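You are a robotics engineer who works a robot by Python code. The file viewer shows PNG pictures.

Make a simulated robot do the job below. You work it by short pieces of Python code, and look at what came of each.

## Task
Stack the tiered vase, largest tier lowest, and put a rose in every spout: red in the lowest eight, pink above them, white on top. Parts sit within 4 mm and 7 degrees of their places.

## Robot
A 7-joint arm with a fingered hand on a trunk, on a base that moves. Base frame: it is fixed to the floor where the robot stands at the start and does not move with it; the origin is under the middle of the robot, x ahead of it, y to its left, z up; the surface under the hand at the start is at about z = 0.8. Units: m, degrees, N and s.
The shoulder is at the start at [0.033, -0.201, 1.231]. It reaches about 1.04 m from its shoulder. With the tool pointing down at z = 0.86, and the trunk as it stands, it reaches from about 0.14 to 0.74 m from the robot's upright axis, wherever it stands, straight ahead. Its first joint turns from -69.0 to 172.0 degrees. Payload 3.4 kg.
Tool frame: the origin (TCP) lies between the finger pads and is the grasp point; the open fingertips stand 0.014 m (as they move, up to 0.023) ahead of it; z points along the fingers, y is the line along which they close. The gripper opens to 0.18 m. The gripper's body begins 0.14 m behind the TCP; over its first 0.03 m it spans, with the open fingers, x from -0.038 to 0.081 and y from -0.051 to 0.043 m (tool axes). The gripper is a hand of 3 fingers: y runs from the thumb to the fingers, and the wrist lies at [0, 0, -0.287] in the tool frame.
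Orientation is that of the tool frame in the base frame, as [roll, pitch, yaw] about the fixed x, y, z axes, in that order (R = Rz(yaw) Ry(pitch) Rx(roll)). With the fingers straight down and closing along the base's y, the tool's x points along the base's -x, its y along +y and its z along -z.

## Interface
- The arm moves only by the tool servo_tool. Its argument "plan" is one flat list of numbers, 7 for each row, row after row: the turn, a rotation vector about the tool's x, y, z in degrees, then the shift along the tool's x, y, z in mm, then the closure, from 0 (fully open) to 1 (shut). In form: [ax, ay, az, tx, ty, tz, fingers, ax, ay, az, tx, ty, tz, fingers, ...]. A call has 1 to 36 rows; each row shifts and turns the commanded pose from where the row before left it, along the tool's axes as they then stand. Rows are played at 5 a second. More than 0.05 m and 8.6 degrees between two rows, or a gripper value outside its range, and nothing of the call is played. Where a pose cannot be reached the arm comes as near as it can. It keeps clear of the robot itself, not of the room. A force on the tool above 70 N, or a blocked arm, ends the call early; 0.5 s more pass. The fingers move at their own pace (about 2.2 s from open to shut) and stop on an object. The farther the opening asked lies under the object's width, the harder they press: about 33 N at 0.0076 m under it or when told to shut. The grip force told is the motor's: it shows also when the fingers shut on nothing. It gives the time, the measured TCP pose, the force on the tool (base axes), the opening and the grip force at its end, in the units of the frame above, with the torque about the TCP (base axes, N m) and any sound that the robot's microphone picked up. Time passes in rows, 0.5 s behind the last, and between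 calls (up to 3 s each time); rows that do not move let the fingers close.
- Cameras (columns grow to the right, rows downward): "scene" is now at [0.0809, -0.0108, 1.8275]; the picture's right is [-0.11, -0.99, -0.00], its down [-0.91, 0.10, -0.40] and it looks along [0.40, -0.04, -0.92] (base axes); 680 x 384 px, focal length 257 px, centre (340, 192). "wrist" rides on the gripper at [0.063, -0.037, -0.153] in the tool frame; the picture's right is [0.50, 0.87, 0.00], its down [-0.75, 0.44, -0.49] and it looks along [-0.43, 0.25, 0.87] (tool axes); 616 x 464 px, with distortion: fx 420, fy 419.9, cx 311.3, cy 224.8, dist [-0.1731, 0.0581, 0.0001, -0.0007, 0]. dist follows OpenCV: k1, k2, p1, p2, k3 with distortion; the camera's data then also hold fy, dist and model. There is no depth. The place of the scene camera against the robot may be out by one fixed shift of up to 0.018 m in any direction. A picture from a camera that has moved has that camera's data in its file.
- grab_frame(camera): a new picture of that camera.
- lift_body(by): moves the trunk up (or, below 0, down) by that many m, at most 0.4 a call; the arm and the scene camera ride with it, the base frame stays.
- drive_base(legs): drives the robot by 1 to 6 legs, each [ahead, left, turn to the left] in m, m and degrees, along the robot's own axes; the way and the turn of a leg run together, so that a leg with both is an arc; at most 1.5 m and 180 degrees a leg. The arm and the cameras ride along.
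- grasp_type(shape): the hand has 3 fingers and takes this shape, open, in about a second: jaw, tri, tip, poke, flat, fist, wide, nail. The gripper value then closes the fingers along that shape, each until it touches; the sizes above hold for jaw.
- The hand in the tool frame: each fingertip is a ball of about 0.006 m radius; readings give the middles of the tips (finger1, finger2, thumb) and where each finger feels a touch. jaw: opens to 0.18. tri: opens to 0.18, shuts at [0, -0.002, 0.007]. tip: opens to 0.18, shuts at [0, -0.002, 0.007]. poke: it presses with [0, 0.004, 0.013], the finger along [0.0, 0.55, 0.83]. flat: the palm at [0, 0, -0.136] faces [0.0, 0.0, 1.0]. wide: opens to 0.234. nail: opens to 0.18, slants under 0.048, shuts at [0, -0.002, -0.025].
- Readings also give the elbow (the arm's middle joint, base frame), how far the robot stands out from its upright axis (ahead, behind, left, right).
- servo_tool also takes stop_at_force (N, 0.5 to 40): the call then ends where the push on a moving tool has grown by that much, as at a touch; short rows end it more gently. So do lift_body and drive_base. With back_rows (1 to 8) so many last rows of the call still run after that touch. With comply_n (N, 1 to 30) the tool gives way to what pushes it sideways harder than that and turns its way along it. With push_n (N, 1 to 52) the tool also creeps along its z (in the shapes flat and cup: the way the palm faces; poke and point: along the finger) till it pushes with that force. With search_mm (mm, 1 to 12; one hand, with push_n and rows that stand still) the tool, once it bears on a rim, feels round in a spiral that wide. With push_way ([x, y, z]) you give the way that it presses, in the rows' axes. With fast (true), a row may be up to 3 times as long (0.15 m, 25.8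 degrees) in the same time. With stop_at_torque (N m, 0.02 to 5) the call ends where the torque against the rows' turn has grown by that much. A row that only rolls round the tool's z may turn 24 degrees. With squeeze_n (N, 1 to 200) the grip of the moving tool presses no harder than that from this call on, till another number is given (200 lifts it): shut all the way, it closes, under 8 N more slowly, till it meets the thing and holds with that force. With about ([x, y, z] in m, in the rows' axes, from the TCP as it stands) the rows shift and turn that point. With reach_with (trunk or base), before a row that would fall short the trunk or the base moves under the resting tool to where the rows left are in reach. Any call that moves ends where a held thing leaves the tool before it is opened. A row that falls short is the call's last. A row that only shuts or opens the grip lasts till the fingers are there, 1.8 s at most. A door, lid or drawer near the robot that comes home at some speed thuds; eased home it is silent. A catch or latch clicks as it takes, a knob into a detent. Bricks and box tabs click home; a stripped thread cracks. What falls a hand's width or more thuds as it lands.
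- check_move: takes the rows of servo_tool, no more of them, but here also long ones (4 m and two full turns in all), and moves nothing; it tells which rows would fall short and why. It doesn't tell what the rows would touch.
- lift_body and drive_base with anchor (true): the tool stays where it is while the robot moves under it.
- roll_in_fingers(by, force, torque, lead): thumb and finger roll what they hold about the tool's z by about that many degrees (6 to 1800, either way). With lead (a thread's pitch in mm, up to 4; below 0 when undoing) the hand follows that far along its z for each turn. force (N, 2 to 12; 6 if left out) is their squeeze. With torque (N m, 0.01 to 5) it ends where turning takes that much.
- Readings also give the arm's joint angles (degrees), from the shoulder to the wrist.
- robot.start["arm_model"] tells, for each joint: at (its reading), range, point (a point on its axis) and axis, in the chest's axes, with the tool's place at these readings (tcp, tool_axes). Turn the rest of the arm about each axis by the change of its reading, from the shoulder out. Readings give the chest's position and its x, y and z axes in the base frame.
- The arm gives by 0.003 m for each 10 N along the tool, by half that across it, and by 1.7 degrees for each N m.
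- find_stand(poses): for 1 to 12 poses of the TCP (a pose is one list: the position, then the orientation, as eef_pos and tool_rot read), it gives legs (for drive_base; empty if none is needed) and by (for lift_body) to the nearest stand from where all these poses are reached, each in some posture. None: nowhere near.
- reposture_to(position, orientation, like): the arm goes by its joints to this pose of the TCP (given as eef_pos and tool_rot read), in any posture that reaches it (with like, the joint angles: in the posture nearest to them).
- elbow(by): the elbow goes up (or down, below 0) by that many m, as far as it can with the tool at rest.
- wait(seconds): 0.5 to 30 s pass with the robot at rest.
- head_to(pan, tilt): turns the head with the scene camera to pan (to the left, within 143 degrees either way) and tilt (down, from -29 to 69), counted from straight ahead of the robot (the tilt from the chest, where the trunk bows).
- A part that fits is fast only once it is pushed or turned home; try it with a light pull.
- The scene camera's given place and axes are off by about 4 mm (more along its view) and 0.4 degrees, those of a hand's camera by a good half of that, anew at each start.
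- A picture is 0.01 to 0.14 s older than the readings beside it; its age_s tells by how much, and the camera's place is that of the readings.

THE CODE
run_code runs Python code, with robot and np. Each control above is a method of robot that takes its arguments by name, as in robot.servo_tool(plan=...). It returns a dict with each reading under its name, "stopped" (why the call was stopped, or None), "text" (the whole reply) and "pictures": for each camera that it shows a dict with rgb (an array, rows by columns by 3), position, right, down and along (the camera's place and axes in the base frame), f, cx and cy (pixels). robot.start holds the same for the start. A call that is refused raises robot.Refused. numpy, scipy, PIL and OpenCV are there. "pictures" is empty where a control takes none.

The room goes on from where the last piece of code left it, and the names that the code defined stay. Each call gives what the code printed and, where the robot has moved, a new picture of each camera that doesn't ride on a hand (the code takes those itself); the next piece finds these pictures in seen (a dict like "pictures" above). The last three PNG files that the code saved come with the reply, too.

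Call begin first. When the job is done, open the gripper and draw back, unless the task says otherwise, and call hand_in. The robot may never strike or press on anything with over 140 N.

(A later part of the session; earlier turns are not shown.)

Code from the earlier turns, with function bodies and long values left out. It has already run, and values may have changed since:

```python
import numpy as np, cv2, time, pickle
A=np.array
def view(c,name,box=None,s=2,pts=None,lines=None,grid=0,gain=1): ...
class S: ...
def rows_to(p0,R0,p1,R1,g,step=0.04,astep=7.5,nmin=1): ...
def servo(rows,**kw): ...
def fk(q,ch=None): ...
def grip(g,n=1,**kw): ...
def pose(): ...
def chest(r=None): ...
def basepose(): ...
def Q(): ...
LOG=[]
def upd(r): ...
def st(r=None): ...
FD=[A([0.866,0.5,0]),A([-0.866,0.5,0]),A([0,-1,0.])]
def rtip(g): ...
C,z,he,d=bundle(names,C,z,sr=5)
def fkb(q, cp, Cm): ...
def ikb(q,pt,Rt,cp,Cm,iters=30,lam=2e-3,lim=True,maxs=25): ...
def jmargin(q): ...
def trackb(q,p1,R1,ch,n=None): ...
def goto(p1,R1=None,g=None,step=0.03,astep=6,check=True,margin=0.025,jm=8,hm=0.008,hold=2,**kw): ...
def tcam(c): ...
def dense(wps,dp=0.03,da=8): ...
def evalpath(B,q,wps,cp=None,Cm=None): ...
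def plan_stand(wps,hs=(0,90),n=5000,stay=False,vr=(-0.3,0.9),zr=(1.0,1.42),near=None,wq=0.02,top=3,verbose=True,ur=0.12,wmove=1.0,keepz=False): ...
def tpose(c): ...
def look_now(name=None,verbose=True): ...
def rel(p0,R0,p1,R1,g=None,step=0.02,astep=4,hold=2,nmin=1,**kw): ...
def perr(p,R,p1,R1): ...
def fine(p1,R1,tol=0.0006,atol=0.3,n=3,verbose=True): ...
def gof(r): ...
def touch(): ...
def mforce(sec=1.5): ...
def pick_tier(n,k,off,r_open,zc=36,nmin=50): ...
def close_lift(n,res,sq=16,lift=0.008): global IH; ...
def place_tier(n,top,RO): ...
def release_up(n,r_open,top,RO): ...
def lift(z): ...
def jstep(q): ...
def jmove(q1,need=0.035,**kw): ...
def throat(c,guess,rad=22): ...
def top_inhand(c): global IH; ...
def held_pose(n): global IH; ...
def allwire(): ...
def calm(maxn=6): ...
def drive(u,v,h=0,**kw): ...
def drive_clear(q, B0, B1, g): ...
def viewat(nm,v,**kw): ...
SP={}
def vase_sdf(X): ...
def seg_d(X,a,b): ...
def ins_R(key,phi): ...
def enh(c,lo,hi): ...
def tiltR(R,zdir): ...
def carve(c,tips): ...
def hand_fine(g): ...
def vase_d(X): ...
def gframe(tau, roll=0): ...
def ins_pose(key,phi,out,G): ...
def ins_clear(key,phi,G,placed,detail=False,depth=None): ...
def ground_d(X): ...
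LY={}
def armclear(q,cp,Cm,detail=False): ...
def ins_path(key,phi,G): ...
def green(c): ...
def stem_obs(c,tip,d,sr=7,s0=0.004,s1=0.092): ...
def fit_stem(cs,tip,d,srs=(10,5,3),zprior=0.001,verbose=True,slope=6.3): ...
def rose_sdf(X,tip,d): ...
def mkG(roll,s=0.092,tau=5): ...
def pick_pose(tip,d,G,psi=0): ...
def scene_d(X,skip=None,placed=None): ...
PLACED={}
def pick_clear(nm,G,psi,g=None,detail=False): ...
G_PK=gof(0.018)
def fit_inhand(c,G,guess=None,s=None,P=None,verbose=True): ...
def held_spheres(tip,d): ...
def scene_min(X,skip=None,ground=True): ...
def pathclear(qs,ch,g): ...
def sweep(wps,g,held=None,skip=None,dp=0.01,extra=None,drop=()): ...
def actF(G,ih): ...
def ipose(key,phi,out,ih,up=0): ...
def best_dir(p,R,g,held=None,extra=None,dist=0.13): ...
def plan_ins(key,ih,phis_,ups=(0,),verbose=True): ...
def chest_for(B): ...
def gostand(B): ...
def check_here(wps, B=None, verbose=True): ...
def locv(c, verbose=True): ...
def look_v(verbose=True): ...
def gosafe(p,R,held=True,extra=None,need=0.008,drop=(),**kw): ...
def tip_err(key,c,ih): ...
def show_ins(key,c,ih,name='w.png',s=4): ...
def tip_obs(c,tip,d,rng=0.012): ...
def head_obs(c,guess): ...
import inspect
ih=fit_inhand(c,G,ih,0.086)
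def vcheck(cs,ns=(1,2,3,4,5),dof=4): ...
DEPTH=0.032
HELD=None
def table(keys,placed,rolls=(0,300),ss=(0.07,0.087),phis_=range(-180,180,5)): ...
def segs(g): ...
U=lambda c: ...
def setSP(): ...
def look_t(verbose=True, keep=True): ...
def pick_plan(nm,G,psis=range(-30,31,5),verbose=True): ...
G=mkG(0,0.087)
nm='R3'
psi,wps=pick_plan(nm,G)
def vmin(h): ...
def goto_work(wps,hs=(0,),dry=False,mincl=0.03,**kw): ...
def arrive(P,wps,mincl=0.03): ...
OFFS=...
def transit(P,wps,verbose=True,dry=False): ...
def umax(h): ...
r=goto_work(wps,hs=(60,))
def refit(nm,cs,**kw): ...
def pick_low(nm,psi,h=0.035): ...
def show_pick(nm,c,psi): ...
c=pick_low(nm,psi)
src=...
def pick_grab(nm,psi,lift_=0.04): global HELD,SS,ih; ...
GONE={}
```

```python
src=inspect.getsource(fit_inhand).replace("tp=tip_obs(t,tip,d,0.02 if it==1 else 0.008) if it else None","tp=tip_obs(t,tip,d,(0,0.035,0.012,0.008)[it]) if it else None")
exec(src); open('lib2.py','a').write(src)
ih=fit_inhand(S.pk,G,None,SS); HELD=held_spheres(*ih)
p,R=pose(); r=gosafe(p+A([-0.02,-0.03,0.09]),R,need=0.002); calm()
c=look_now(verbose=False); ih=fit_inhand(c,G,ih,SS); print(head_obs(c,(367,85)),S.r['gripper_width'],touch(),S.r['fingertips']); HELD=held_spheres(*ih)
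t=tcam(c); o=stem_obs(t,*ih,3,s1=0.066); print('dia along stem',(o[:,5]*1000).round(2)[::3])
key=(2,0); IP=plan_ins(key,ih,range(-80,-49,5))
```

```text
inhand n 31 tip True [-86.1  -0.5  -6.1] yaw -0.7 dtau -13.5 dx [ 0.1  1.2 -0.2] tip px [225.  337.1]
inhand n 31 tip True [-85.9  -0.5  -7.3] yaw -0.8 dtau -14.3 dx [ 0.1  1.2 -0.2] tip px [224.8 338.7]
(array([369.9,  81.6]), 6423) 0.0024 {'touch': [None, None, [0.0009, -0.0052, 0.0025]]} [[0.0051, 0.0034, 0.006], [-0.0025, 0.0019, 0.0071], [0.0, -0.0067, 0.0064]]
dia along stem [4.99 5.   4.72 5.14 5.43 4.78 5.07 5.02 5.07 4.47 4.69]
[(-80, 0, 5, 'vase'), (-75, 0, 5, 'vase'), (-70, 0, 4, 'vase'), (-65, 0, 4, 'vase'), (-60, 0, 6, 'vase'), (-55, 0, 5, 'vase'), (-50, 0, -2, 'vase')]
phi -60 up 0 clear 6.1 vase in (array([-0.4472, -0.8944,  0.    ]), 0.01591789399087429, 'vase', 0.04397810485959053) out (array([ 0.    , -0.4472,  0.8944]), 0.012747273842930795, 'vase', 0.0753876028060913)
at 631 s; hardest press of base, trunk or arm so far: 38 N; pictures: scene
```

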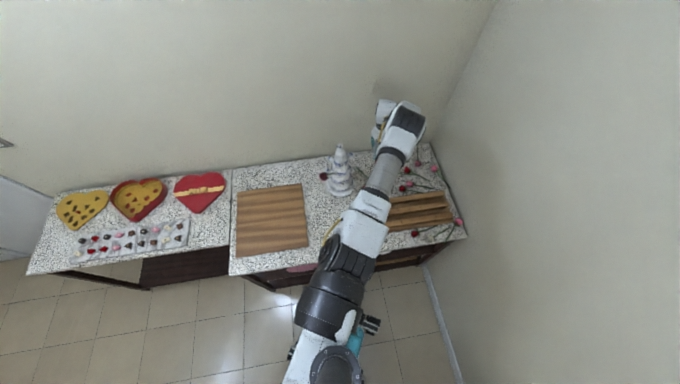

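```python
for r in LOG:
    if r['clock']>520 and r['gripper_width']<0.012: print(r['clock'],r['gripper_width'],r['gripper_force'],(A(r['fingertips'])*1000).round(1).tolist(),r.get('touch'))
c=S.c; view(c,'w.png',box=(220,90,420,290),s=5,gain=1.5)
```

```text
539.3 0.0042 5.0 [[4.5, 3.8, 8.0], [-5.0, 4.2, 6.6], [-0.2, -10.3, 6.8]] [[0.0033, 0.0002, 0.0069], [-0.0032, 0.0005, 0.0064], [0.0004, -0.0071, 0.006]]
540.0 0.0057 9.8 [[4.5, 3.8, 8.0], [-4.1, 4.2, 6.2], [-0.2, -8.6, 5.9]] [None, None, [0.0001, -0.0062, 0.0042]]
542.1 0.0057 10.8 [[4.5, 3.8, 8.0], [-4.1, 4.2, 6.2], [-0.2, -8.6, 5.9]] [None, None, [0.0, -0.0056, 0.0055]]
543.6 0.0057 10.4 [[4.5, 3.8, 8.0], [-4.1, 4.2, 6.2], [-0.2, -8.6, 5.9]] [None, None, [0.0002, -0.0071, 0.005]]
546.3 0.0057 9.7 [[5.4, 3.2, 6.9], [-4.1, 4.2, 6.2], [-0.2, -8.6, 5.9]] [None, None, [0.0005, -0.0065, 0.0049]]
549.3 0.0057 10.1 [[5.4, 3.2, 6.9], [-4.1, 4.2, 6.2], [-0.2, -8.6, 5.9]] [None, None, [0.0003, -0.0062, 0.0044]]
552.3 0.0057 9.6 [[5.4, 3.2, 6.9], [-4.1, 4.2, 6.2], [-0.2, -8.6, 5.9]] [None, None, [-0.0004, -0.0064, 0.0049]]
555.3 0.0057 9.6 [[5.4, 3.2, 6.9], [-4.1, 4.2, 6.2], [-0.2, -8.6, 5.9]] [None, None, [-0.0008, -0.0063, 0.0052]]
557.3 0.0057 9.9 [[5.4, 3.2, 6.9], [-4.1, 4.2, 6.2], [-0.2, -8.6, 5.9]] [None, None, [0.0006, -0.0059, 0.0049]]
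558.8 0.0057 10.1 [[5.4, 3.2, 6.9], [-4.1, 4.2, 6.2], [-0.2, -8.6, 5.9]] [None, None, [0.0003, -0.0059, 0.0053]]
559.5 0.0057 10.3 [[5.4, 3.2, 6.9], [-4.1, 4.2, 6.2], [-0.2, -8.6, 5.9]] [None, None, [0.0004, -0.0064, 0.0054]]
561.6 0.0056 9.8 [[4.8, 3.3, 5.2], [-4.1, 4.2, 6.2], [-0.2, -8.6, 5.9]] [None, None, [-0.0002, -0.0055, 0.0053]]
563.7 0.0056 10.1 [[4.8, 3.3, 5.2], [-4.1, 4.2, 6.2], [-0.2, -8.6, 5.9]] [None, None, [0.0008, -0.0042, 0.0048]]
564.4 0.0056 9.8 [[4.8, 3.3, 5.2], [-4.1, 4.2, 6.2], [-0.2, -8.6, 5.9]] [None, None, [0.0005, -0.0047, 0.0056]]
566.4 0.0056 10.2 [[4.8, 3.3, 5.2], [-4.1, 4.2, 6.2], [-0.2, -8.6, 5.9]] [None, None, [-0.0007, -0.0044, 0.005]]
567.9 0.0056 9.7 [[4.8, 3.3, 5.2], [-4.1, 4.2, 6.2], [-0.2, -8.6, 5.9]] [None, None, [0.0001, -0.005, 0.0048]]
568.6 0.0056 10.3 [[4.8, 3.3, 5.2], [-4.1, 4.2, 6.2], [-0.2, -8.6, 5.9]] [None, None, [0.0, -0.0043, 0.0054]]
570.3 0.0056 10.0 [[4.8, 3.3, 5.2], [-4.1, 4.2, 6.2], [-0.2, -8.6, 5.9]] [None, None, [0.0005, -0.0053, 0.0048]]
571.0 0.0056 9.8 [[4.8, 3.3, 5.2], [-4.1, 4.2, 6.2], [-0.2, -8.6, 5.9]] [None, None, [0.0, -0.0058, 0.0055]]
573.5 0.0052 9.8 [[4.8, 3.3, 5.2], [-3.1, 2.9, 5.5], [-0.2, -8.2, 6.1]] [None, None, [-0.0002, -0.0055, 0.0032]]
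574.2 0.0052 10.1 [[4.8, 3.3, 5.2], [-3.1, 2.9, 5.5], [-0.2, -8.2, 6.1]] [None, None, [-0.0002, -0.0058, 0.0036]]
574.9 0.0052 9.5 [[4.8, 3.3, 5.2], [-3.1, 2.9, 5.5], [-0.2, -8.2, 6.1]] [None, None, [-0.0003, -0.005, 0.0039]]
577.3 0.0052 10.3 [[4.8, 3.3, 5.2], [-3.1, 2.9, 5.5], [-0.2, -8.2, 6.1]] [None, None, [-0.0001, -0.0045, 0.0052]]
578.0 0.0052 10.4 [[4.8, 3.3, 5.2], [-3.1, 2.9, 5.5], [-0.2, -8.2, 6.1]] [None, None, [-0.0001, -0.0051, 0.0036]]
579.0 0.0052 10.2 [[4.8, 3.3, 5.2], [-3.1, 2.9, 5.5], [-0.2, -8.2, 6.1]] [None, None, [-0.0001, -0.0048, 0.0039]]
580.0 0.0052 9.8 [[4.8, 3.3, 5.2], [-3.1, 2.9, 5.5], [-0.2, -8.2, 6.1]] [None, None, [-0.0003, -0.0059, 0.004]]
582.8 0.0052 10.2 [[4.8, 3.3, 5.2], [-3.1, 2.9, 5.5], [-0.2, -8.2, 6.1]] [None, None, [0.0006, -0.0042, 0.0043]]
583.8 0.0052 10.0 [[4.8, 3.3, 5.2], [-3.1, 2.9, 5.5], [-0.2, -8.2, 6.1]] [None, None, [0.0003, -0.0041, 0.0037]]
587.3 0.0047 10.2 [[5.4, 1.5, 6.4], [-3.1, 2.9, 5.5], [0.0, -7.1, 6.3]] [None, None, [0.0003, -0.006, 0.0016]]
588.3 0.0046 9.8 [[5.4, 1.5, 6.4], [-3.5, 2.0, 6.1], [0.0, -7.1, 6.3]] [None, None, [0.0006, -0.005, 0.0019]]
589.5 0.0047 9.8 [[5.4, 1.5, 6.4], [-3.5, 2.0, 6.1], [-0.4, -5.8, 5.2]] [None, None, [0.0001, -0.0046, 0.0013]]
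590.5 0.0046 10.1 [[5.4, 1.5, 6.4], [-3.5, 2.0, 6.1], [-0.4, -5.8, 5.2]] [None, None, [-0.0003, -0.004, 0.0012]]
591.2 0.0046 9.8 [[5.4, 1.5, 6.4], [-3.5, 2.0, 6.1], [-0.4, -5.8, 5.2]] [None, None, [0.0002, -0.0035, 0.0012]]
591.9 0.0046 9.4 [[5.4, 1.5, 6.4], [-3.5, 2.0, 6.1], [-0.4, -5.8, 5.2]] [None, None, [0.0003, -0.0043, 0.0013]]
626.1 0.0013 5.4 [[5.3, 3.8, 7.7], [-4.4, 3.1, 8.1], [0.5, -8.5, 6.9]] [None, None, [0.0005, -0.0048, 0.0045]]
626.8 0.0028 9.9 [[5.1, 3.4, 6.0], [-2.5, 3.3, 7.2], [0.0, -6.7, 6.4]] [None, None, [0.0003, -0.0048, 0.0036]]
629.1 0.0024 10.6 [[5.1, 3.4, 6.0], [-2.5, 1.9, 7.1], [0.0, -6.7, 6.4]] [None, None, [-0.0002, -0.0045, 0.0023]]
630.5 0.0024 9.8 [[5.1, 3.4, 6.0], [-2.5, 1.9, 7.1], [0.0, -6.7, 6.4]] [None, None, [0.0004, -0.0049, 0.0021]]
631.2 0.0024 10.2 [[5.1, 3.4, 6.0], [-2.5, 1.9, 7.1], [0.0, -6.7, 6.4]] [None, None, [0.0009, -0.0052, 0.0025]]
at 631 s; hardest press of base, trunk or arm so far: 38 N; pictures: w.png
```

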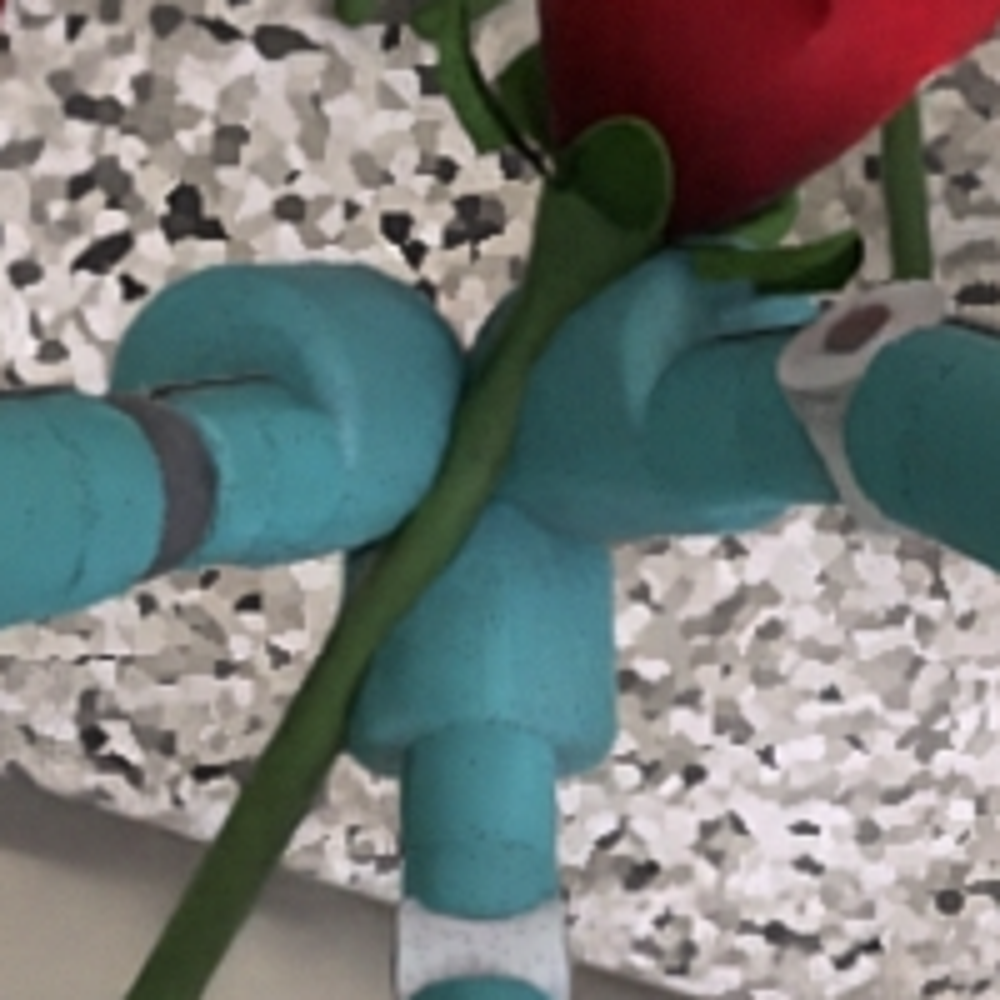

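```python
src=r'''
def gripP():
    zs=[t[2] for r in LOG[-3:] if r['gripper_width']<0.012 and r.get('touch') for t in r['touch'] if t is not None]
    z=0.007+(np.mean(zs)-0.0068)*1.25 if zs else 0.007
    return A([0,-0.002,z])
def inhand(c,guess=None,verbose=True):
    return fit_inhand(c,G,guess,SS,P=gripP(),verbose=verbose)
'''
exec(src); open('lib2.py','a').write(src)
print(G['P'],gripP()); ih=inhand(S.c,ih); HELD=held_spheres(*ih)
IP=plan_ins((2,0),ih,range(-80,-49,5))
key=(2,90); IP=plan_ins(key,ih,range(75,111,5))
goto_work(IP['wps'],hs=(60,),dry=True)
```

```text
[ 0.     -0.0028  0.007 ] [ 0.     -0.002   0.0014]
inhand n 31 tip True [-86.7  -0.2  -6.5] yaw -1.6 dtau -10.3 dx [-0.  -0.7  0.1] tip px [224.8 338.6]
[(-80, 0, 10, 'back'), (-75, 0, 9, 'vase'), (-70, 0, 9, 'vase'), (-65, 0, 9, 'vase'), (-60, 0, 11, 'vase'), (-55, 0, 5, 'vase'), (-50, 0, 0, 'vase')]
phi -60 up 0 clear 11.0 vase in (array([-0.4472, -0.8944,  0.    ]), 0.01591789399087429, 'vase', 0.04397810485959053) out (array([ 0.    , -0.7071,  0.7071]), 0.014156421679061847, 'own', 0.06943112599704465)
[(75, 0, 0, (3, 135)), (80, 0, 8, 'vase'), (85, 0, 12, 'vase'), (90, 0, 17, 'vase'), (95, 0, 20, 'vase'), (100, 0, 20, 'vase'), (105, 0, 20, 'vase'), (110, 0, 14, 'board')]
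phi 90 up 0 clear 16.6 vase in (array([-0.8944,  0.4472,  0.    ]), 0.022074932724237443, 'vase', 0.08953145981502647) out (array([-1.,  0.,  0.]), 0.018583323740860868, 'own', 0.0772771679988883)
B [-0.085 -0.143 60.     1.413] q0 [ 18.  21. -24.  87. 112.  77. -41.] q1 [  4.  25. -24.  97. 109.  80. -36.] jm 35 cl 0.073 jump 4 sc 43.6
transit via [-0.18  0.15 60.6 ] [0, 0, 0.14] [ 21.  25. -19. 105. 121.  80. -61.] clearance 0.079  drive 0.047
at 631 s; hardest press of base, trunk or arm so far: 38 N; pictures: none, as the robot has not moved
```

```python
IP=plan_ins(key,ih,range(85,106,5),verbose=True)
for hs in ((60,),(30,),(0,)):
    P=plan_stand(IP['wps'],hs=hs,keepz=True,near=Q(),top=3,wq=0.06,vr=(0.0,0.9))
```

```text
[(85, 0, 12, 'vase'), (90, 0, 17, 'vase'), (95, 0, 20, 'vase'), (100, 0, 20, 'vase'), (105, 0, 20, 'vase')]
phi 90 up 0 clear 16.6 vase in (array([-0.8944,  0.4472,  0.    ]), 0.022074932724237443, 'vase', 0.08953145981502647) out (array([-1.,  0.,  0.]), 0.018583323740860868, 'own', 0.0772771679988883)
B [-0.09   0.077 60.     1.413] q0 [-14.  35.  -8. 113. 116.  75. -36.] q1 [-28.  35.  -6. 114. 109.  76. -24.] jm 30 cl 0.090 jump 4 sc 19.5
B [-0.076  0.093 60.     1.413] q0 [-15.  41. -13. 115. 118.  82. -32.] q1 [-30.  42. -12. 116. 112.  84. -21.] jm 28 cl 0.090 jump 3 sc 18.1
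B [-0.033  0.017 60.     1.413] q0 [-11.  15.  -4. 114. 103.  65. -45.] q1 [-25.  15.  -3. 116.  96.  65. -33.] jm 28 cl 0.058 jump 3 sc 16.4
B [-0.088  0.609 30.     1.413] q0 [  4.  84. -68.  98. 118.  79.  28.] q1 [ -4.  79. -69.  83. 112.  83.  43.] jm 32 cl 0.087 jump 6 sc 31.4
B [-0.092  0.635 30.     1.413] q0 [-10.  84. -54.  95. 115.  77.  32.] q1 [-19.  77. -52.  78. 108.  79.  46.] jm 36 cl 0.080 jump 7 sc 30.3
B [-0.083  0.625 30.     1.413] q0 [ 14.  85. -80.  97. 118.  81.  31.] q1 [  5.  79. -82.  81. 114.  86.  46.] jm 29 cl 0.083 jump 6 sc 30.3
B [0.087 0.771 0.    1.413] q0 [ 38.  79. -98.  92.  92.  66.  39.] q1 [ 30.  72. -99.  68.  87.  75.  57.] jm 37 cl 0.065 jump 9 sc 34.6
B [0.087 0.76  0.    1.413] q0 [ 25.  79. -83.  94.  91.  64.  37.] q1 [ 20.  73. -84.  71.  83.  71.  55.] jm 42 cl 0.068 jump 8 sc 34.5
B [0.087 0.758 0.    1.413] q0 [ 26.  79. -83.  94.  91.  64.  37.] q1 [ 20.  73. -84.  72.  83.  71.  55.] jm 43 cl 0.069 jump 8 sc 34.4
at 631 s; hardest press of base, trunk or arm so far: 38 N; pictures: none, as the robot has not moved
```

```python
IP=plan_ins(key,ih,range(90,101,5),verbose=True)
r=goto_work(IP['wps'],hs=(30,),wq=0.06,vr=(0.0,0.9)); st()
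if r is not None:
    upd(robot.head_to(pan=-60,tilt=62))
    c=look_t(); ih2=inhand(c,ih); print(head_obs(c,(367,85))); view(c,'w.png',s=1.5,gain=1.3)
```

```text
[(90, 0, 17, 'vase'), (95, 0, 20, 'vase'), (100, 0, 20, 'vase')]
phi 95 up 0 clear 20.2 vase in (array([-0.8944,  0.4472,  0.    ]), 0.022074932724237443, 'vase', 0.09129908243891846) out (array([-0.8944, -0.4472,  0.    ]), 0.02066421481943864, 'own', 0.06765037395076377)
B [-0.091  0.647 30.     1.413] q0 [ 20.  82. -87.  92. 120.  84.  32.] q1 [  8.  72. -87.  61. 118.  84.  58.] jm 31 cl 0.062 jump 8 sc 31.9
no transit
t 631.2 p [ 0.81   -0.185   0.9489] rpy [179.9  -1.5 172.1] F [ 0.4 -0.1 -0.1] w 0.0024 gf 10.2 J [23.7, 103.0, -103.2, 55.5, -15.3, 48.5, 76.1] elb [ 0.524 -0.13   1.462] base [ 0.02   0.163 60.6  ]
at 631 s; hardest press of base, trunk or arm so far: 38 N; pictures: none, as the robot has not moved
```

```python
src=r'''
def retract(want=0.10,verbose=True):
    p,R=pose(); ch=chest(); q=Q(); pf,Rf,_,_=fk(q,ch); best=None; c00=sweep([(p,R),(p,R)],S.g,HELD)[0]
    for du in (-0.1,-0.18,-0.26,-0.34,-0.42):
        for dv in (-0.1,0,0.1):
            for dz in (0.0,0.07,0.14):
                o=A([du,dv,dz])
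                if p[0]+du<0.3: continue
                c,k=sweep([(p,R),(p+o,R)],S.g,HELD,dp=0.02)
                if c<min(0.025,c00-0.002): continue
                qs,e=trackb(q,pf+o,Rf,ch)
                if e>0.002 or jmargin(qs).min()<min(14,jmargin(q)-1) or armclear(qs,*ch).min()<min(0.04,armclear(q[None],*ch)[0]-0.002): continue
                ce=pathclear(qs[-1:],ch,S.g)[0]
                b=basepose(); cd=min(pathclear(qs[-1:],(ch[0]+A([-0.1,x,0]),ch[1]),S.g)[0] for x in (0,0.1,0.2,0.3,0.4))
                sc=min(ce,want)+min(cd,want)+min(c,0.04)-0.05*np.linalg.norm(o)+0.001*min(jmargin(qs[-1]),25)
                if best is None or sc>best[0]: best=(sc,o,c,ce,cd)
    if best is None: print('no retract'); return None
    if verbose: print('retract',best[1],np.round(best[2:],3))
    return goto(p+best[1],R,hm=-0.02,margin=0.018)
'''
exec(src); open('lib2.py','a').write(src)
retract(); st()
r=goto_work(IP['wps'],hs=(30,),wq=0.06,vr=(0.0,0.9)); st()
if r is not None:
    upd(robot.head_to(pan=-60,tilt=62))
    c=look_t(); ih2=inhand(c,ih); print(head_obs(c,(367,85))); view(c,'w.png',s=1.5,gain=1.3)
```

```text
retract [-0.26  0.    0.  ] [0.064 0.086 0.086]
t 634.2 p [ 0.5502 -0.1868  0.9474] rpy [-179.9   -1.4  172.1] F [0.2 0.4 0.3] w 0.0024 gf 9.9 J [31.0, 126.3, -121.9, 108.7, -21.4, 13.3, 71.3] elb [ 0.43  -0.181  1.578] base [ 0.02   0.163 60.6  ] 
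B [-0.064  0.574 30.     1.412] q0 [-23.  13.  30. 100.  35.  15.  40.] q1 [-33.  31.  24.  77.  41.  38.  55.] jm 33 cl 0.060 jump 5 sc 26.1
no transit
t 634.2 p [ 0.5502 -0.1868  0.9474] rpy [-179.9   -1.4  172.1] F [0.2 0.4 0.3] w 0.0024 gf 9.9 J [31.0, 126.3, -121.9, 108.7, -21.4, 13.3, 71.3] elb [ 0.43  -0.181  1.578] base [ 0.02   0.163 60.6  ]
at 634 s; hardest press of base, trunk or arm so far: 38 N; pictures: scene
```

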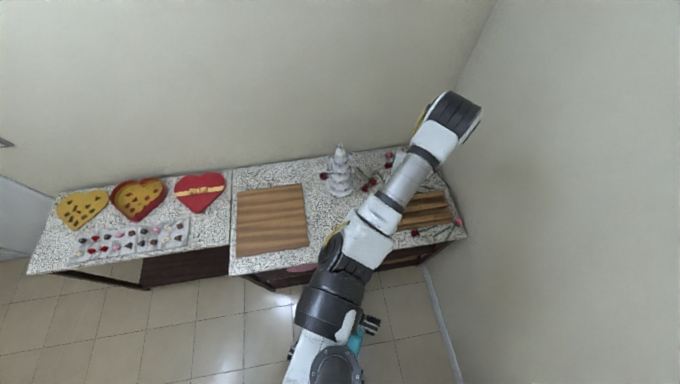

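```python
QN=A([20,82,-87,92,120,84,32.])
P=plan_stand(IP['wps'],hs=(30,),keepz=True,near=QN,top=3,wq=0.06,vr=(0.3,0.8))
b=basepose(); q0=Q()
for x in ([-0.1,0.16],[-0.08,0.3],[-0.08,0.5],[-0.18,0.35],[-0.18,0.55]):
    print(x,round(drive_clear(q0,b,[*x,b[2]],S.g),3),round(drive_clear(q0,[*x,b[2]],[*x,30],S.g),3))
ch1=chest_for(P['B']); pf,Rf,_,_=fk(P['q'],ch1)
for off in OFFS:
    qs,e=trackb(P['q'],pf+A(off)+1e-6,Rf,ch1); qm=qs[-1]
    print(off,qm.round(0),round(e,4),jmargin(qm).round(0),np.round(sweep([(IP['wps'][0][0]+A(off),IP['wps'][0][1]),IP['wps'][0]],S.g,HELD,dp=0.02)[0],3),pathclear(qm[None],ch1,S.g).round(3))
```

```text
B [-0.09   0.654 30.     1.412] q0 [ 20.  82. -87.  92. 120.  84.  33.] q1 [  8.  72. -88.  59. 118.  84.  59.] jm 31 cl 0.061 jump 8 sc 49.3
B [-0.093  0.629 30.     1.412] q0 [ 15.  82. -79.  94. 120.  83.  29.] q1 [  5.  74. -81.  65. 116.  84.  54.] jm 31 cl 0.068 jump 7 sc 49.3
B [-0.085  0.646 30.     1.412] q0 [ 13.  82. -79.  94. 120.  84.  31.] q1 [  3.  73. -80.  62. 116.  84.  57.] jm 31 cl 0.065 jump 7 sc 48.8
[-0.1, 0.16] 0.082 0.056
[-0.08, 0.3] 0.082 0.082
[-0.08, 0.5] 0.069 0.082
[-0.18, 0.35] 0.082 0.091
[-0.18, 0.55] 0.082 0.091
[0, 0, 0] [ 20.  82. -87.  92. 120.  84.  33.] 0.0 31.0 0.093 [0.079]
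[-0.12, 0, 0.08] [ 14.  97. -92. 118. 117.  99.  29.] 0.0 16.0 0.093 [0.128]
[0, 0, 0.14] [ 24. 102. -83. 112. 124.  78.  28.] 0.0 32.0 0.043 [0.045]
[-0.16, 0, 0] [  9.  85. -95. 109. 115. 107.  30.] 0.0 8.0 0.093 [0.114]
[-0.2, -0.08, 0.06] [   5.   94. -101.  110.  114.  112.   40.] 0.0 3.0 0.091 [0.145]
[-0.25, 0, 0.1] [   4.   98. -103.  129.  106.  119.   25.] 0.0 -4.0 0.093 [0.145]
[-0.15, -0.12, 0.1] [  8. 100. -99. 107. 117. 103.  47.] 0.0 12.0 0.075 [0.144]
[-0.15, 0.12, 0.1] [ 17.  94. -90. 135. 117. 104.   9.] 0.0 9.0 0.093 [0.145]
[-0.25, 0.1, 0.15] [  8. 100. -99. 147. 102. 117.   7.] 0.0 -3.0 0.093 [0.144]
[-0.3, -0.05, 0.0] [  -3.   81. -105.  108.  110.  127.   34.] 0.0 -12.0 0.093 [0.117]
at 634 s; hardest press of base, trunk or arm so far: 38 N; pictures: none, as the robot has not moved
```

```python
src=r'''
def goto_work(wps,hs=(0,),dry=False,mincl=0.03,near=None,wq=0.06,vr=(0.0,0.9),**kw):
    near=Q() if near is None else near
    P=plan_stand(wps,hs=hs,keepz=True,near=near,top=1,wq=wq,vr=vr,verbose=False,**kw)
    if P is None: print('no stand'); return None
    P2=plan_stand(wps,hs=(P['B'][2],),keepz=True,near=(P['q']*0.7+near*0.3),top=1,wq=wq,vr=(max(vr[0],P['B'][1]-0.12),min(vr[1],P['B'][1]+0.12)),verbose=False,n=2500,**kw)
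    if P2 is not None and min(P2['jm'],30)+400*min(P2['cl'],0.06)>=min(P['jm'],30)+400*min(P['cl'],0.06)-1: P=P2
    print('B',P['B'].round(3),'q',P['q'].round(0),P['q1'].round(0),'jm %.0f cl %.3f'%(P['jm'],P['cl']))
    if P['jm']<15 or P['cl']<mincl: print('poor stand'); return None
    S.P=P
    if not transit(P,wps,dry=dry): return None
    return arrive(P,wps,mincl)
'''
exec(src); open('lib2.py','a').write(src)
r=goto_work(IP['wps'],hs=(30,),near=QN,vr=(0.3,0.8)); st()
if r is not None:
    upd(robot.head_to(pan=-60,tilt=62))
    c=look_t(); ih2=inhand(c,ih); print(head_obs(c,(367,85))); view(c,'w.png',s=1.5,gain=1.3)
```

```text
B [-0.091  0.643 30.     1.412] q [  9.  82. -74.  93. 119.  83.  31.] [ -0.  73. -74.  62. 113.  82.  56.] jm 32 cl 0.065
transit via [-0.18  0.55 60.6 ] [0, 0, 0] [  9.  82. -74.  93. 119.  83.  31.] clearance 0.088  drive 0.066
refused it found no way there; nothing moved [  9.  82. -74.  93. 119.  83.  31.]
refused it found no way there; nothing moved [  9.  82. -74.  93. 119.  83.  31.]
refused it found no way there; nothing moved [  9.  82. -74.  93. 119.  83.  31.]
from here: jm 32 cl 0.066 jump 8 [ -1.  73. -74.  63. 113.  81.  54.]
t 657.7 p [0.6327 0.2052 1.0168] rpy [ 78.7 -50.8  99.6] F [ 0.4 -0.  -0.2] w 0.0025 gf 7.2 J [8.2, 81.9, -73.8, 93.7, 119.2, 81.5, 29.0] elb [0.232 0.161 1.334] base [-0.091  0.643 29.4  ] 
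 look_t [68, 56, 41, 63, 0] gran 86 d [ 0.1 -0.2  0.5] [ 0.01  0.02 -0.01] yaw [0.1, 1.4, 2.0, 1.7, 0.1] res 0.2
inhand n 31 tip True [-85.1   3.2 -16.5] yaw -3.7 dtau -16.8 dx [-0.  -0.4  0.1] tip px [229.5 354.5]
(array([363.5,  76.1]), 6058)
at 659 s; hardest press of base, trunk or arm so far: 38 N; pictures: scene, w.png
```

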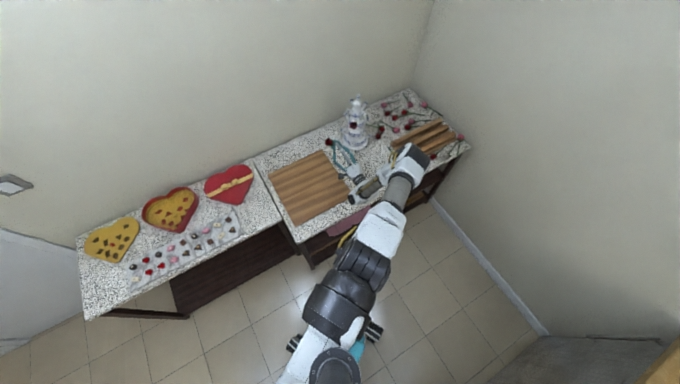

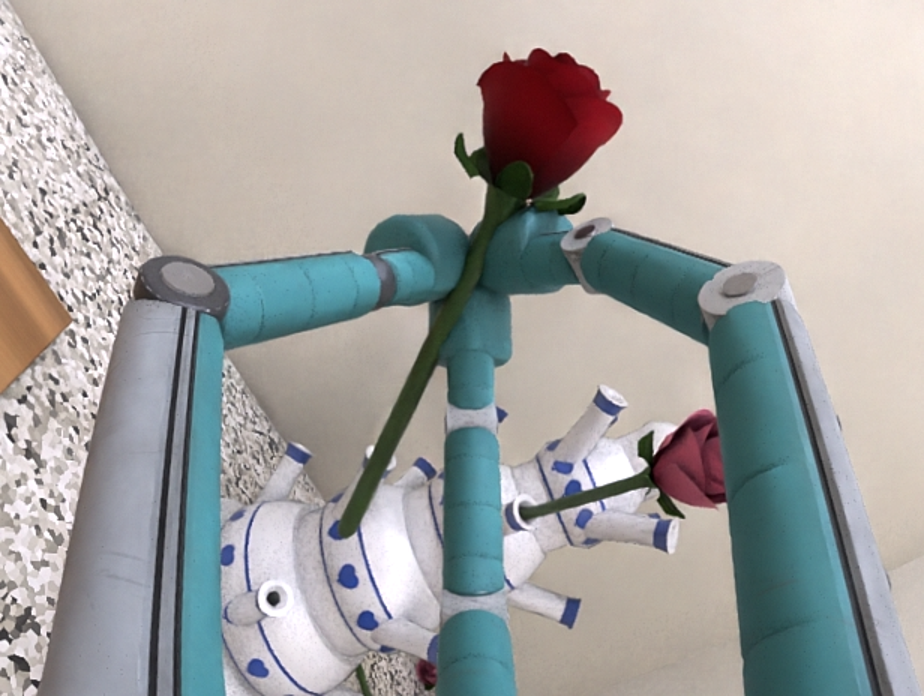

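```python
src=r'''
def approach(key,phis_,outs=(0.02,0.005),need=0.008):
    global ih,HELD,IP
    HELD=held_spheres(*ih); IP=plan_ins(key,ih,phis_); phi=IP['phi']
    if IP['c']<need: print('tight'); return None
    w=IP['wps']; jm,cl=check_here(w)
    if jm<6 or cl<0.012: print('poor posture'); return None
    if gosafe(*w[0],need=0.012) is None: return None
    p1,R1=w[1]; pm=p1+IP['ein']*0.03
    if gosafe(pm,R1,need=0.008,step=0.02) is None: return None
    calm(); c=look_t(); i2=inhand(c,ih)
    if i2 is None or not S.tipseen or np.linalg.norm(i2[0]-ih[0])>0.008: print('check the rose'); return None
    ih=i2; HELD=held_spheres(*ih)
    for o in outs:
        r=rel(*tpose(c),*ipose(key,phi,o,ih),step=0.005,stop_at_force=2.5)
        if r['stopped']: return None
        c=look_t(); i2=inhand(c,ih)
        if i2 is not None and S.tipseen and np.linalg.norm(i2[0]-ih[0])<0.005: ih=i2; HELD=held_spheres(*ih)
        else: print('kept the earlier in-hand pose')
        e=tip_err(key,c,ih); print('out %.1f'%(e[0]*1000),(e[1]*1000).round(1),'ang %.1f'%e[2],'w',S.r['gripper_width'],S.r['gripper_force'])
    show_ins(key,c,ih); return c
'''
exec(src); open('lib2.py','a').write(src)
ih=ih2; print(touch(),gripP()); c=approach(key,range(85,106,5)); st()
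```

```text
{'touch': [None, None, [-0.0008, -0.0036, 0.003]]} [ 0.     -0.002   0.0013]
[(85, 0, 12, 'vase'), (90, 0, 16, 'vase'), (95, 0, 16, 'vase'), (100, 0, 16, 'vase'), (105, 0, 11, 'table')]
phi 90 up 0 clear 16.0 vase in (array([-0.8944,  0.4472,  0.    ]), 0.02208285827934742, 'vase', 0.08928838946572623) out (array([-1.,  0.,  0.]), 0.018087769381416954, 'own', 0.07814474966066777)
from here: jm -99 cl 0.048 jump 21 [ -3.  72. -73.  66. 105.  85.  55.]
poor posture
t 658.8 p [0.6327 0.2052 1.0168] rpy [ 78.7 -50.8  99.6] F [-0.4 -0.5 -0.4] w 0.0025 gf 7.6 J [8.2, 81.9, -73.8, 93.7, 119.2, 81.5, 29.0] elb [0.23  0.157 1.335] base [-0.091  0.642 29.4  ]
at 659 s; hardest press of base, trunk or arm so far: 38 N; pictures: none, as the robot has not moved
```

```python
ch=chest(); q=Q()[None]; p,R,_,_=fkb(q,*ch)
for pp,RR in dense([(p[0],R[0])]+IP['wps']):
    q,e=ikb(q,A(pp,float),RR,ch[0][None],ch[1][None],iters=3,lim=False); print(pp.round(3),q[0].round(0),e.round(5))
```

```text
[0.629 0.205 1.02 ] [  8.  82. -74.  94. 119.  82.  29.] [0.]
[0.631 0.206 1.018] [  7.  81. -75.  90. 114.  81.  34.] [0.]
[0.632 0.207 1.016] [  7.  80. -75.  86. 109.  81.  40.] [0.]
[0.655 0.196 1.016] [  8.  79. -75.  81. 108.  78.  43.] [0.]
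[0.679 0.184 1.016] [ 10.  77. -74.  76. 107.  75.  46.] [0.]
[0.702 0.173 1.016] [ 12.  75. -73.  69. 105.  71.  49.] [0.]
[0.725 0.161 1.016] [ 14.  72. -73.  62. 102.  68.  53.] [0.]
[0.748 0.149 1.016] [ 17.  68. -73.  53.  99.  65.  59.] [0.]
[0.749 0.137 1.001] [ 17.  63. -74.  42.  95.  65.  65.] [0.]
[0.749 0.129 0.992] [ 19.  58. -75.  32.  92.  66.  70.] [0.]
[0.749 0.119 0.979] [ 19.  53. -75.  21.  88.  66.  77.] [0.0118]
[0.749 0.116 0.976] [ 17.  63. -74.  42.  95.  66.  65.] [0.0363]
[0.725 0.112 0.972] [ 14.  60. -73.  36.  94.  68.  69.] [0.0144]
[0.699 0.112 0.972] [ 11.  61. -73.  39.  96.  71.  67.] [0.]
[0.673 0.112 0.972] [  6.  65. -72.  49.  99.  74.  62.] [0.]
[0.647 0.112 0.972] [  3.  68. -72.  56. 101.  78.  59.] [0.]
[0.621 0.112 0.972] [ -0.  70. -72.  61. 103.  81.  57.] [0.]
[0.595 0.112 0.972] [ -3.  72. -73.  66. 105.  85.  55.] [0.]
at 659 s; hardest press of base, trunk or arm so far: 38 N; pictures: none, as the robot has not moved
```

```python
src=r'''
def restand(wps,go=True,rad=0.12):
    b=basepose(); q=Q(); p,R,_,_=fk(q,chest()); Bs=[]
    for du in np.arange(-rad,rad+.001,0.03):
        for dv in np.arange(-rad,rad+.001,0.03):
            if b[0]+du<=umax(b[2])+0.001 and b[1]+dv>=vmin(b[2]): Bs.append([b[0]+du,b[1]+dv,b[2]])
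    Bs=A(Bs); cp,Cm=chest(); qs=np.tile(q,(len(Bs),1)); sh=np.c_[Bs[:,:2]-b[:2],np.zeros(len(Bs))]; Cms=np.tile(Cm,(len(Bs),1,1)); c0=np.full(len(Bs),9.); j0=np.full(len(Bs),99.)
    for t in np.linspace(0.2,1,5):
        qs,e=ikb(qs,p,R,cp+sh*t,Cms,iters=3,lim=False); c0=np.minimum(c0,armclear(qs,cp+sh*t,Cms)); j0=np.minimum(j0,np.where(e<1e-3,jmargin(qs),-99))
    q0,q1,jm,cl,jump=evalpath(None,qs,[(p,R)]+wps,cp+sh,Cms); jm=np.minimum(jm,j0+3); cl=np.minimum(cl,c0)
    sc=np.minimum(jm,32)+400*np.minimum(cl,0.05)-20*np.linalg.norm(sh,axis=1)-np.maximum(jump-14,0); i=sc.argmax()
    print('restand',Bs[i].round(3),'jm %.0f cl %.3f'%(jm[i],cl[i]))
    if go and jm[i]>12 and cl[i]>0.02:
        if np.linalg.norm(sh[i])>0.005: drive(*Bs[i],anchor=True)
        return True
    return False
'''
exec(src); open('lib2.py','a').write(src)
if restand(IP['wps']): st(); c=approach(key,range(85,106,5)); st()
```

```text
restand [-0.121  0.552 29.4  ] jm 34 cl 0.059
t 663.7 p [0.6351 0.2062 1.0166] rpy [ 78.7 -50.8  99.7] F [-1.  -0.6  0.2] w 0.0025 gf 7.2 J [13.3, 77.2, -69.4, 97.7, 121.8, 77.8, 16.4] elb [0.213 0.086 1.308] base [-0.119  0.552 29.6  ] 
[(85, 0, 12, 'vase'), (90, 0, 16, 'vase'), (95, 0, 16, 'vase'), (100, 0, 16, 'vase'), (105, 0, 11, 'table')]
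phi 90 up 0 clear 16.0 vase in (array([-0.8944,  0.4472,  0.    ]), 0.02208285827934742, 'vase', 0.08928838946572623) out (array([-1.,  0.,  0.]), 0.018087769381416954, 'own', 0.07814474966066777)
from here: jm 34 cl 0.060 jump 8 [  3.  73. -72.  78. 106.  81.  42.]
 look_t [28, 40, 25, 32, 0] gran 65 d [-0.  -0.2  0.5] [-0.    0.03 -0.01] yaw [-0.0, 1.5, 2.0, 1.7, 0.1] res 0.2
inhand n 31 tip True [-85.1   3.3 -16.8] yaw -3.9 dtau -17.0 dx [-0.  -0.5  0.1] tip px [229.7 355. ]
 look_t [16, 42, 16, 29, 0] gran 57 d [-0.1 -0.1  0.3] [ 0.    0.   -0.01] yaw [0.2, 1.6, 1.7, 1.6, 0.1] res 0.2
inhand n 31 tip True [-85.1   3.3 -16.9] yaw -3.8 dtau -16.9 dx [-0.1 -0.5  0.1] tip px [229.5 355.2]
out 20.6 [-0.9  0.6 -0.6] ang 0.2 w 0.0025 6.8
 look_t [18, 40, 32, 18, 0] gran 57 d [ 0.  -0.2  0.5] [-0.01  0.05 -0.  ] yaw [0.2, 1.5, 1.8, 1.7, 0.1] res 0.22
inhand n 31 tip True [-85.2   3.3 -16.6] yaw -3.8 dtau -16.6 dx [-0.  -0.5  0.1] tip px [229.6 354.8]
out 5.5 [ 1.6 -0.2  0.2] ang 0.5 w 0.0025 7.0
t 670.8 p [0.7503 0.1413 1.0044] rpy [ 74.8 -52.4 111.7] F [ 0.   0.  -0.2] w 0.0025 gf 7.0 J [19.3, 65.8, -67.8, 59.1, 99.1, 60.6, 47.8] elb [0.23  0.129 1.243] base [-0.119  0.552 29.6  ]
at 671 s; hardest press of base, trunk or arm so far: 38 N; pictures: scene, w.png
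```

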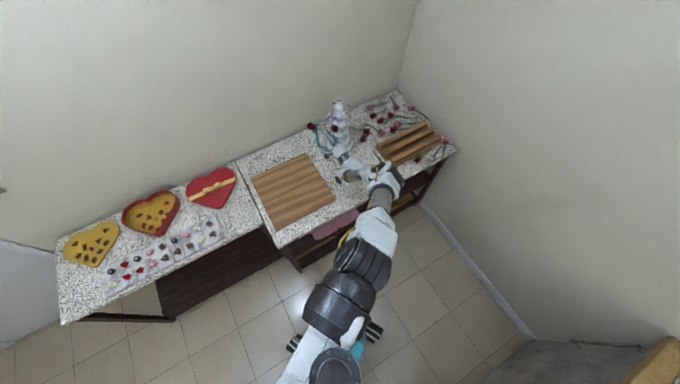

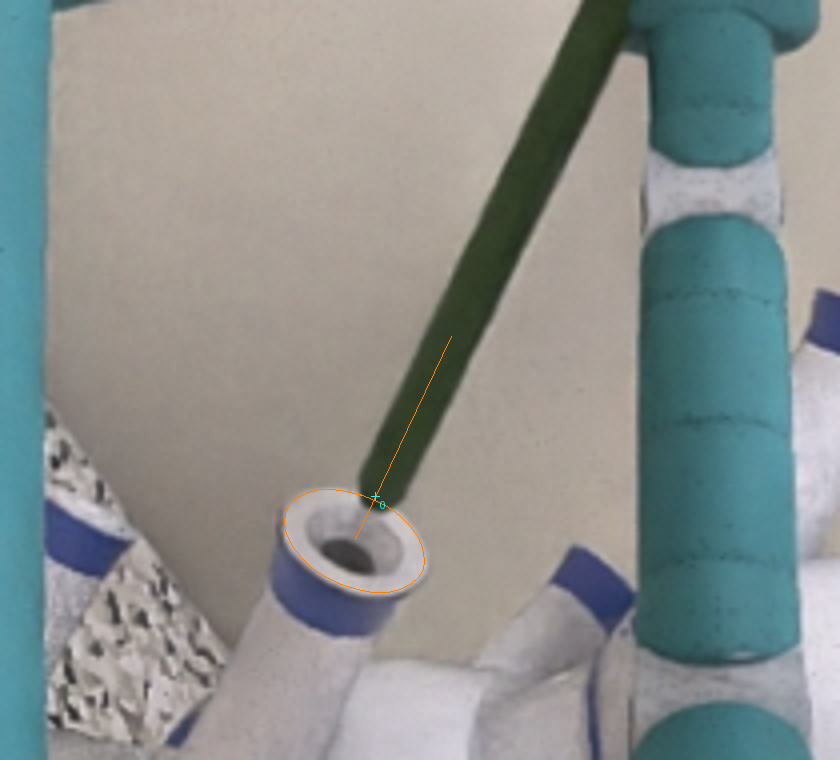

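```python
src=r'''
def insert(key,c,stages=(-0.012,-0.0295)):
    phi=IP['phi']; dax=SP[key][1]; h0=head_obs(c,(367,85))
    for o in stages:
        r=rel(*tpose(c),*ipose(key,phi,o,ih),step=0.002,stop_at_force=2.0); f=mforce(0.8)
        c=look_t(False); e=tip_err(key,c,ih); h=head_obs(c,(367,85))
        print('out %.1f'%(e[0]*1000),(e[1]*1000).round(1),'F ax %.2f lat %.2f'%(f@dax,np.linalg.norm(f-dax*(f@dax))),'head',h,S.r['gripper_width'])
        if r['stopped'] and e[0]>-0.028: S.c=c; return False
    for i in range(5):
        if f@dax>0.7 or e[0]<-0.0345: break
        p,R=tpose(c); rel(p,R,p-dax*0.0011-e[1]*0.5,R,step=0.0006,stop_at_force=2.0); f=mforce(0.8)
        c=look_t(False); e=tip_err(key,c,ih); print('out %.1f'%(e[0]*1000),(e[1]*1000).round(1),'F ax %.2f lat %.2f'%(f@dax,np.linalg.norm(f-dax*(f@dax))),'head',head_obs(c,(367,85)))
    S.c=c; S.out=e[0]; return f@dax>0.5 and e[0]<-0.028
'''
exec(src); open('lib2.py','a').write(src)
ok=insert(key,c); print(ok); c=S.c; view(c,'w.png',s=1.5,gain=1.3)
```

```text
out -13.2 [ 1.3  0.3 -0.2] F ax -0.38 lat 0.14 head (array([363.8,  76.4]), 6157) 0.0024
out -30.1 [-0.1  0.  -0. ] F ax 0.49 lat 0.32 head (array([364.8,  77.2]), 6375) 0.0029
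out -30.6 [-0.5 -0.1  0.1] F ax 0.50 lat 0.96 head (array([365.2,  76.8]), 6384)
out -31.4 [ 0.3 -0.7  0.6] F ax 0.70 lat 0.58 head (array([366. ,  77.2]), 6383)
True
at 682 s; hardest press of base, trunk or arm so far: 38 N; pictures: scene, w.png
```

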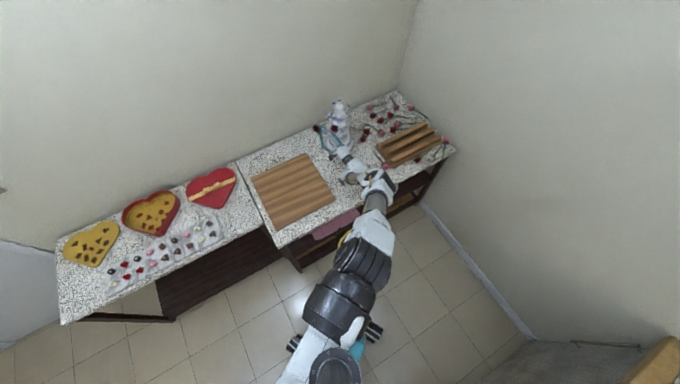

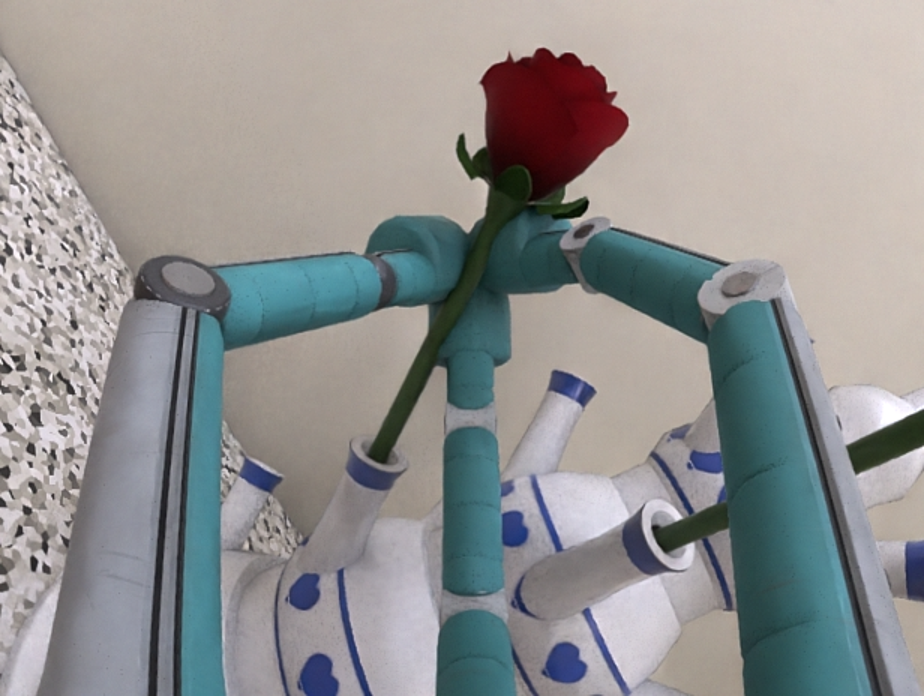

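```python
src=r'''
G_REL=gof(0.019)
def release(key,nm):
    global HELD
    grip(G_REL,3); p,R=pose(); mo,d=SP[key]; own=(mo-d*DEPTH,d)
    gl=A([0,0,-1.])+d*d[2]; sy=0.0022+0.003*(gl@R[:,1])/0.64
    p1=p+R[:,1]*sy; pb=p1-R[:,2]*0.028; print('back',sweep([(p,R),(p1,R),(pb,R)],G_REL),'sy',round(sy*1000,1))
    HELD=None
    rows=rows_to(p,R,p1,R,G_REL,0.003,4,1)+rows_to(p1,R,pb,R,G_REL,0.005,4,1)+[[0,0,0,0,0,0,G_REL]]*2
    r=servo(rows,stop_at_force=2.5); PLACED[key]=nm
    if r['stopped']: return None
    S.c1=look_t(False)
    p,R=pose(); e=best_dir(p,R,G_REL); print('leave',e)
    if e[1]<0.006: return None
    r=goto(p+e[0]*0.12,R,step=0.015,hm=-0.02,margin=0.012)
    calm(); c=look_t(); C['after%d_%d'%key]=c; return c
def show_rose(cs,key,name='w.png'):
    mo,d=SP[key]; ims=[]
    L=[A([mo,mo+d*(0.104-DEPTH)]),A([mo+d*(0.113-DEPTH),mo+d*(0.146-DEPTH)])]
    return view(cs,name,s=1.5,lines=L,gain=1.3)
'''
exec(src); open('lib2.py','a').write(src)
c=release(key,'R3'); st(); show_rose(S.c1,key,'w1.png'); show_rose(S.c,key)
```

```text
back (0.016324026705622673, 'vase') sy -0.8
leave (array([-1.,  0.,  0.]), 0.02205071227721907, (2, 90), 0.08006141154182346)
 look_t [96, 60, 81, 73, 0] gran 71 d [0.9 0.1 0.4] [0.01 0.06 0.02] yaw [0.4, 1.5, 2.5, 1.9, 0.1] res 0.19
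t 688.4 p [0.6001 0.1131 0.9732] rpy [ 75.4 -52.8 110.6] F [-0.2 -0.3  0.2] w 0.0246 gf 0.0 J [-0.6, 74.8, -67.2, 80.2, 105.7, 79.9, 41.5] elb [0.19  0.077 1.281] base [-0.119  0.552 29.6  ]
at 688 s; hardest press of base, trunk or arm so far: 38 N; pictures: scene, w1.png, w.png
```

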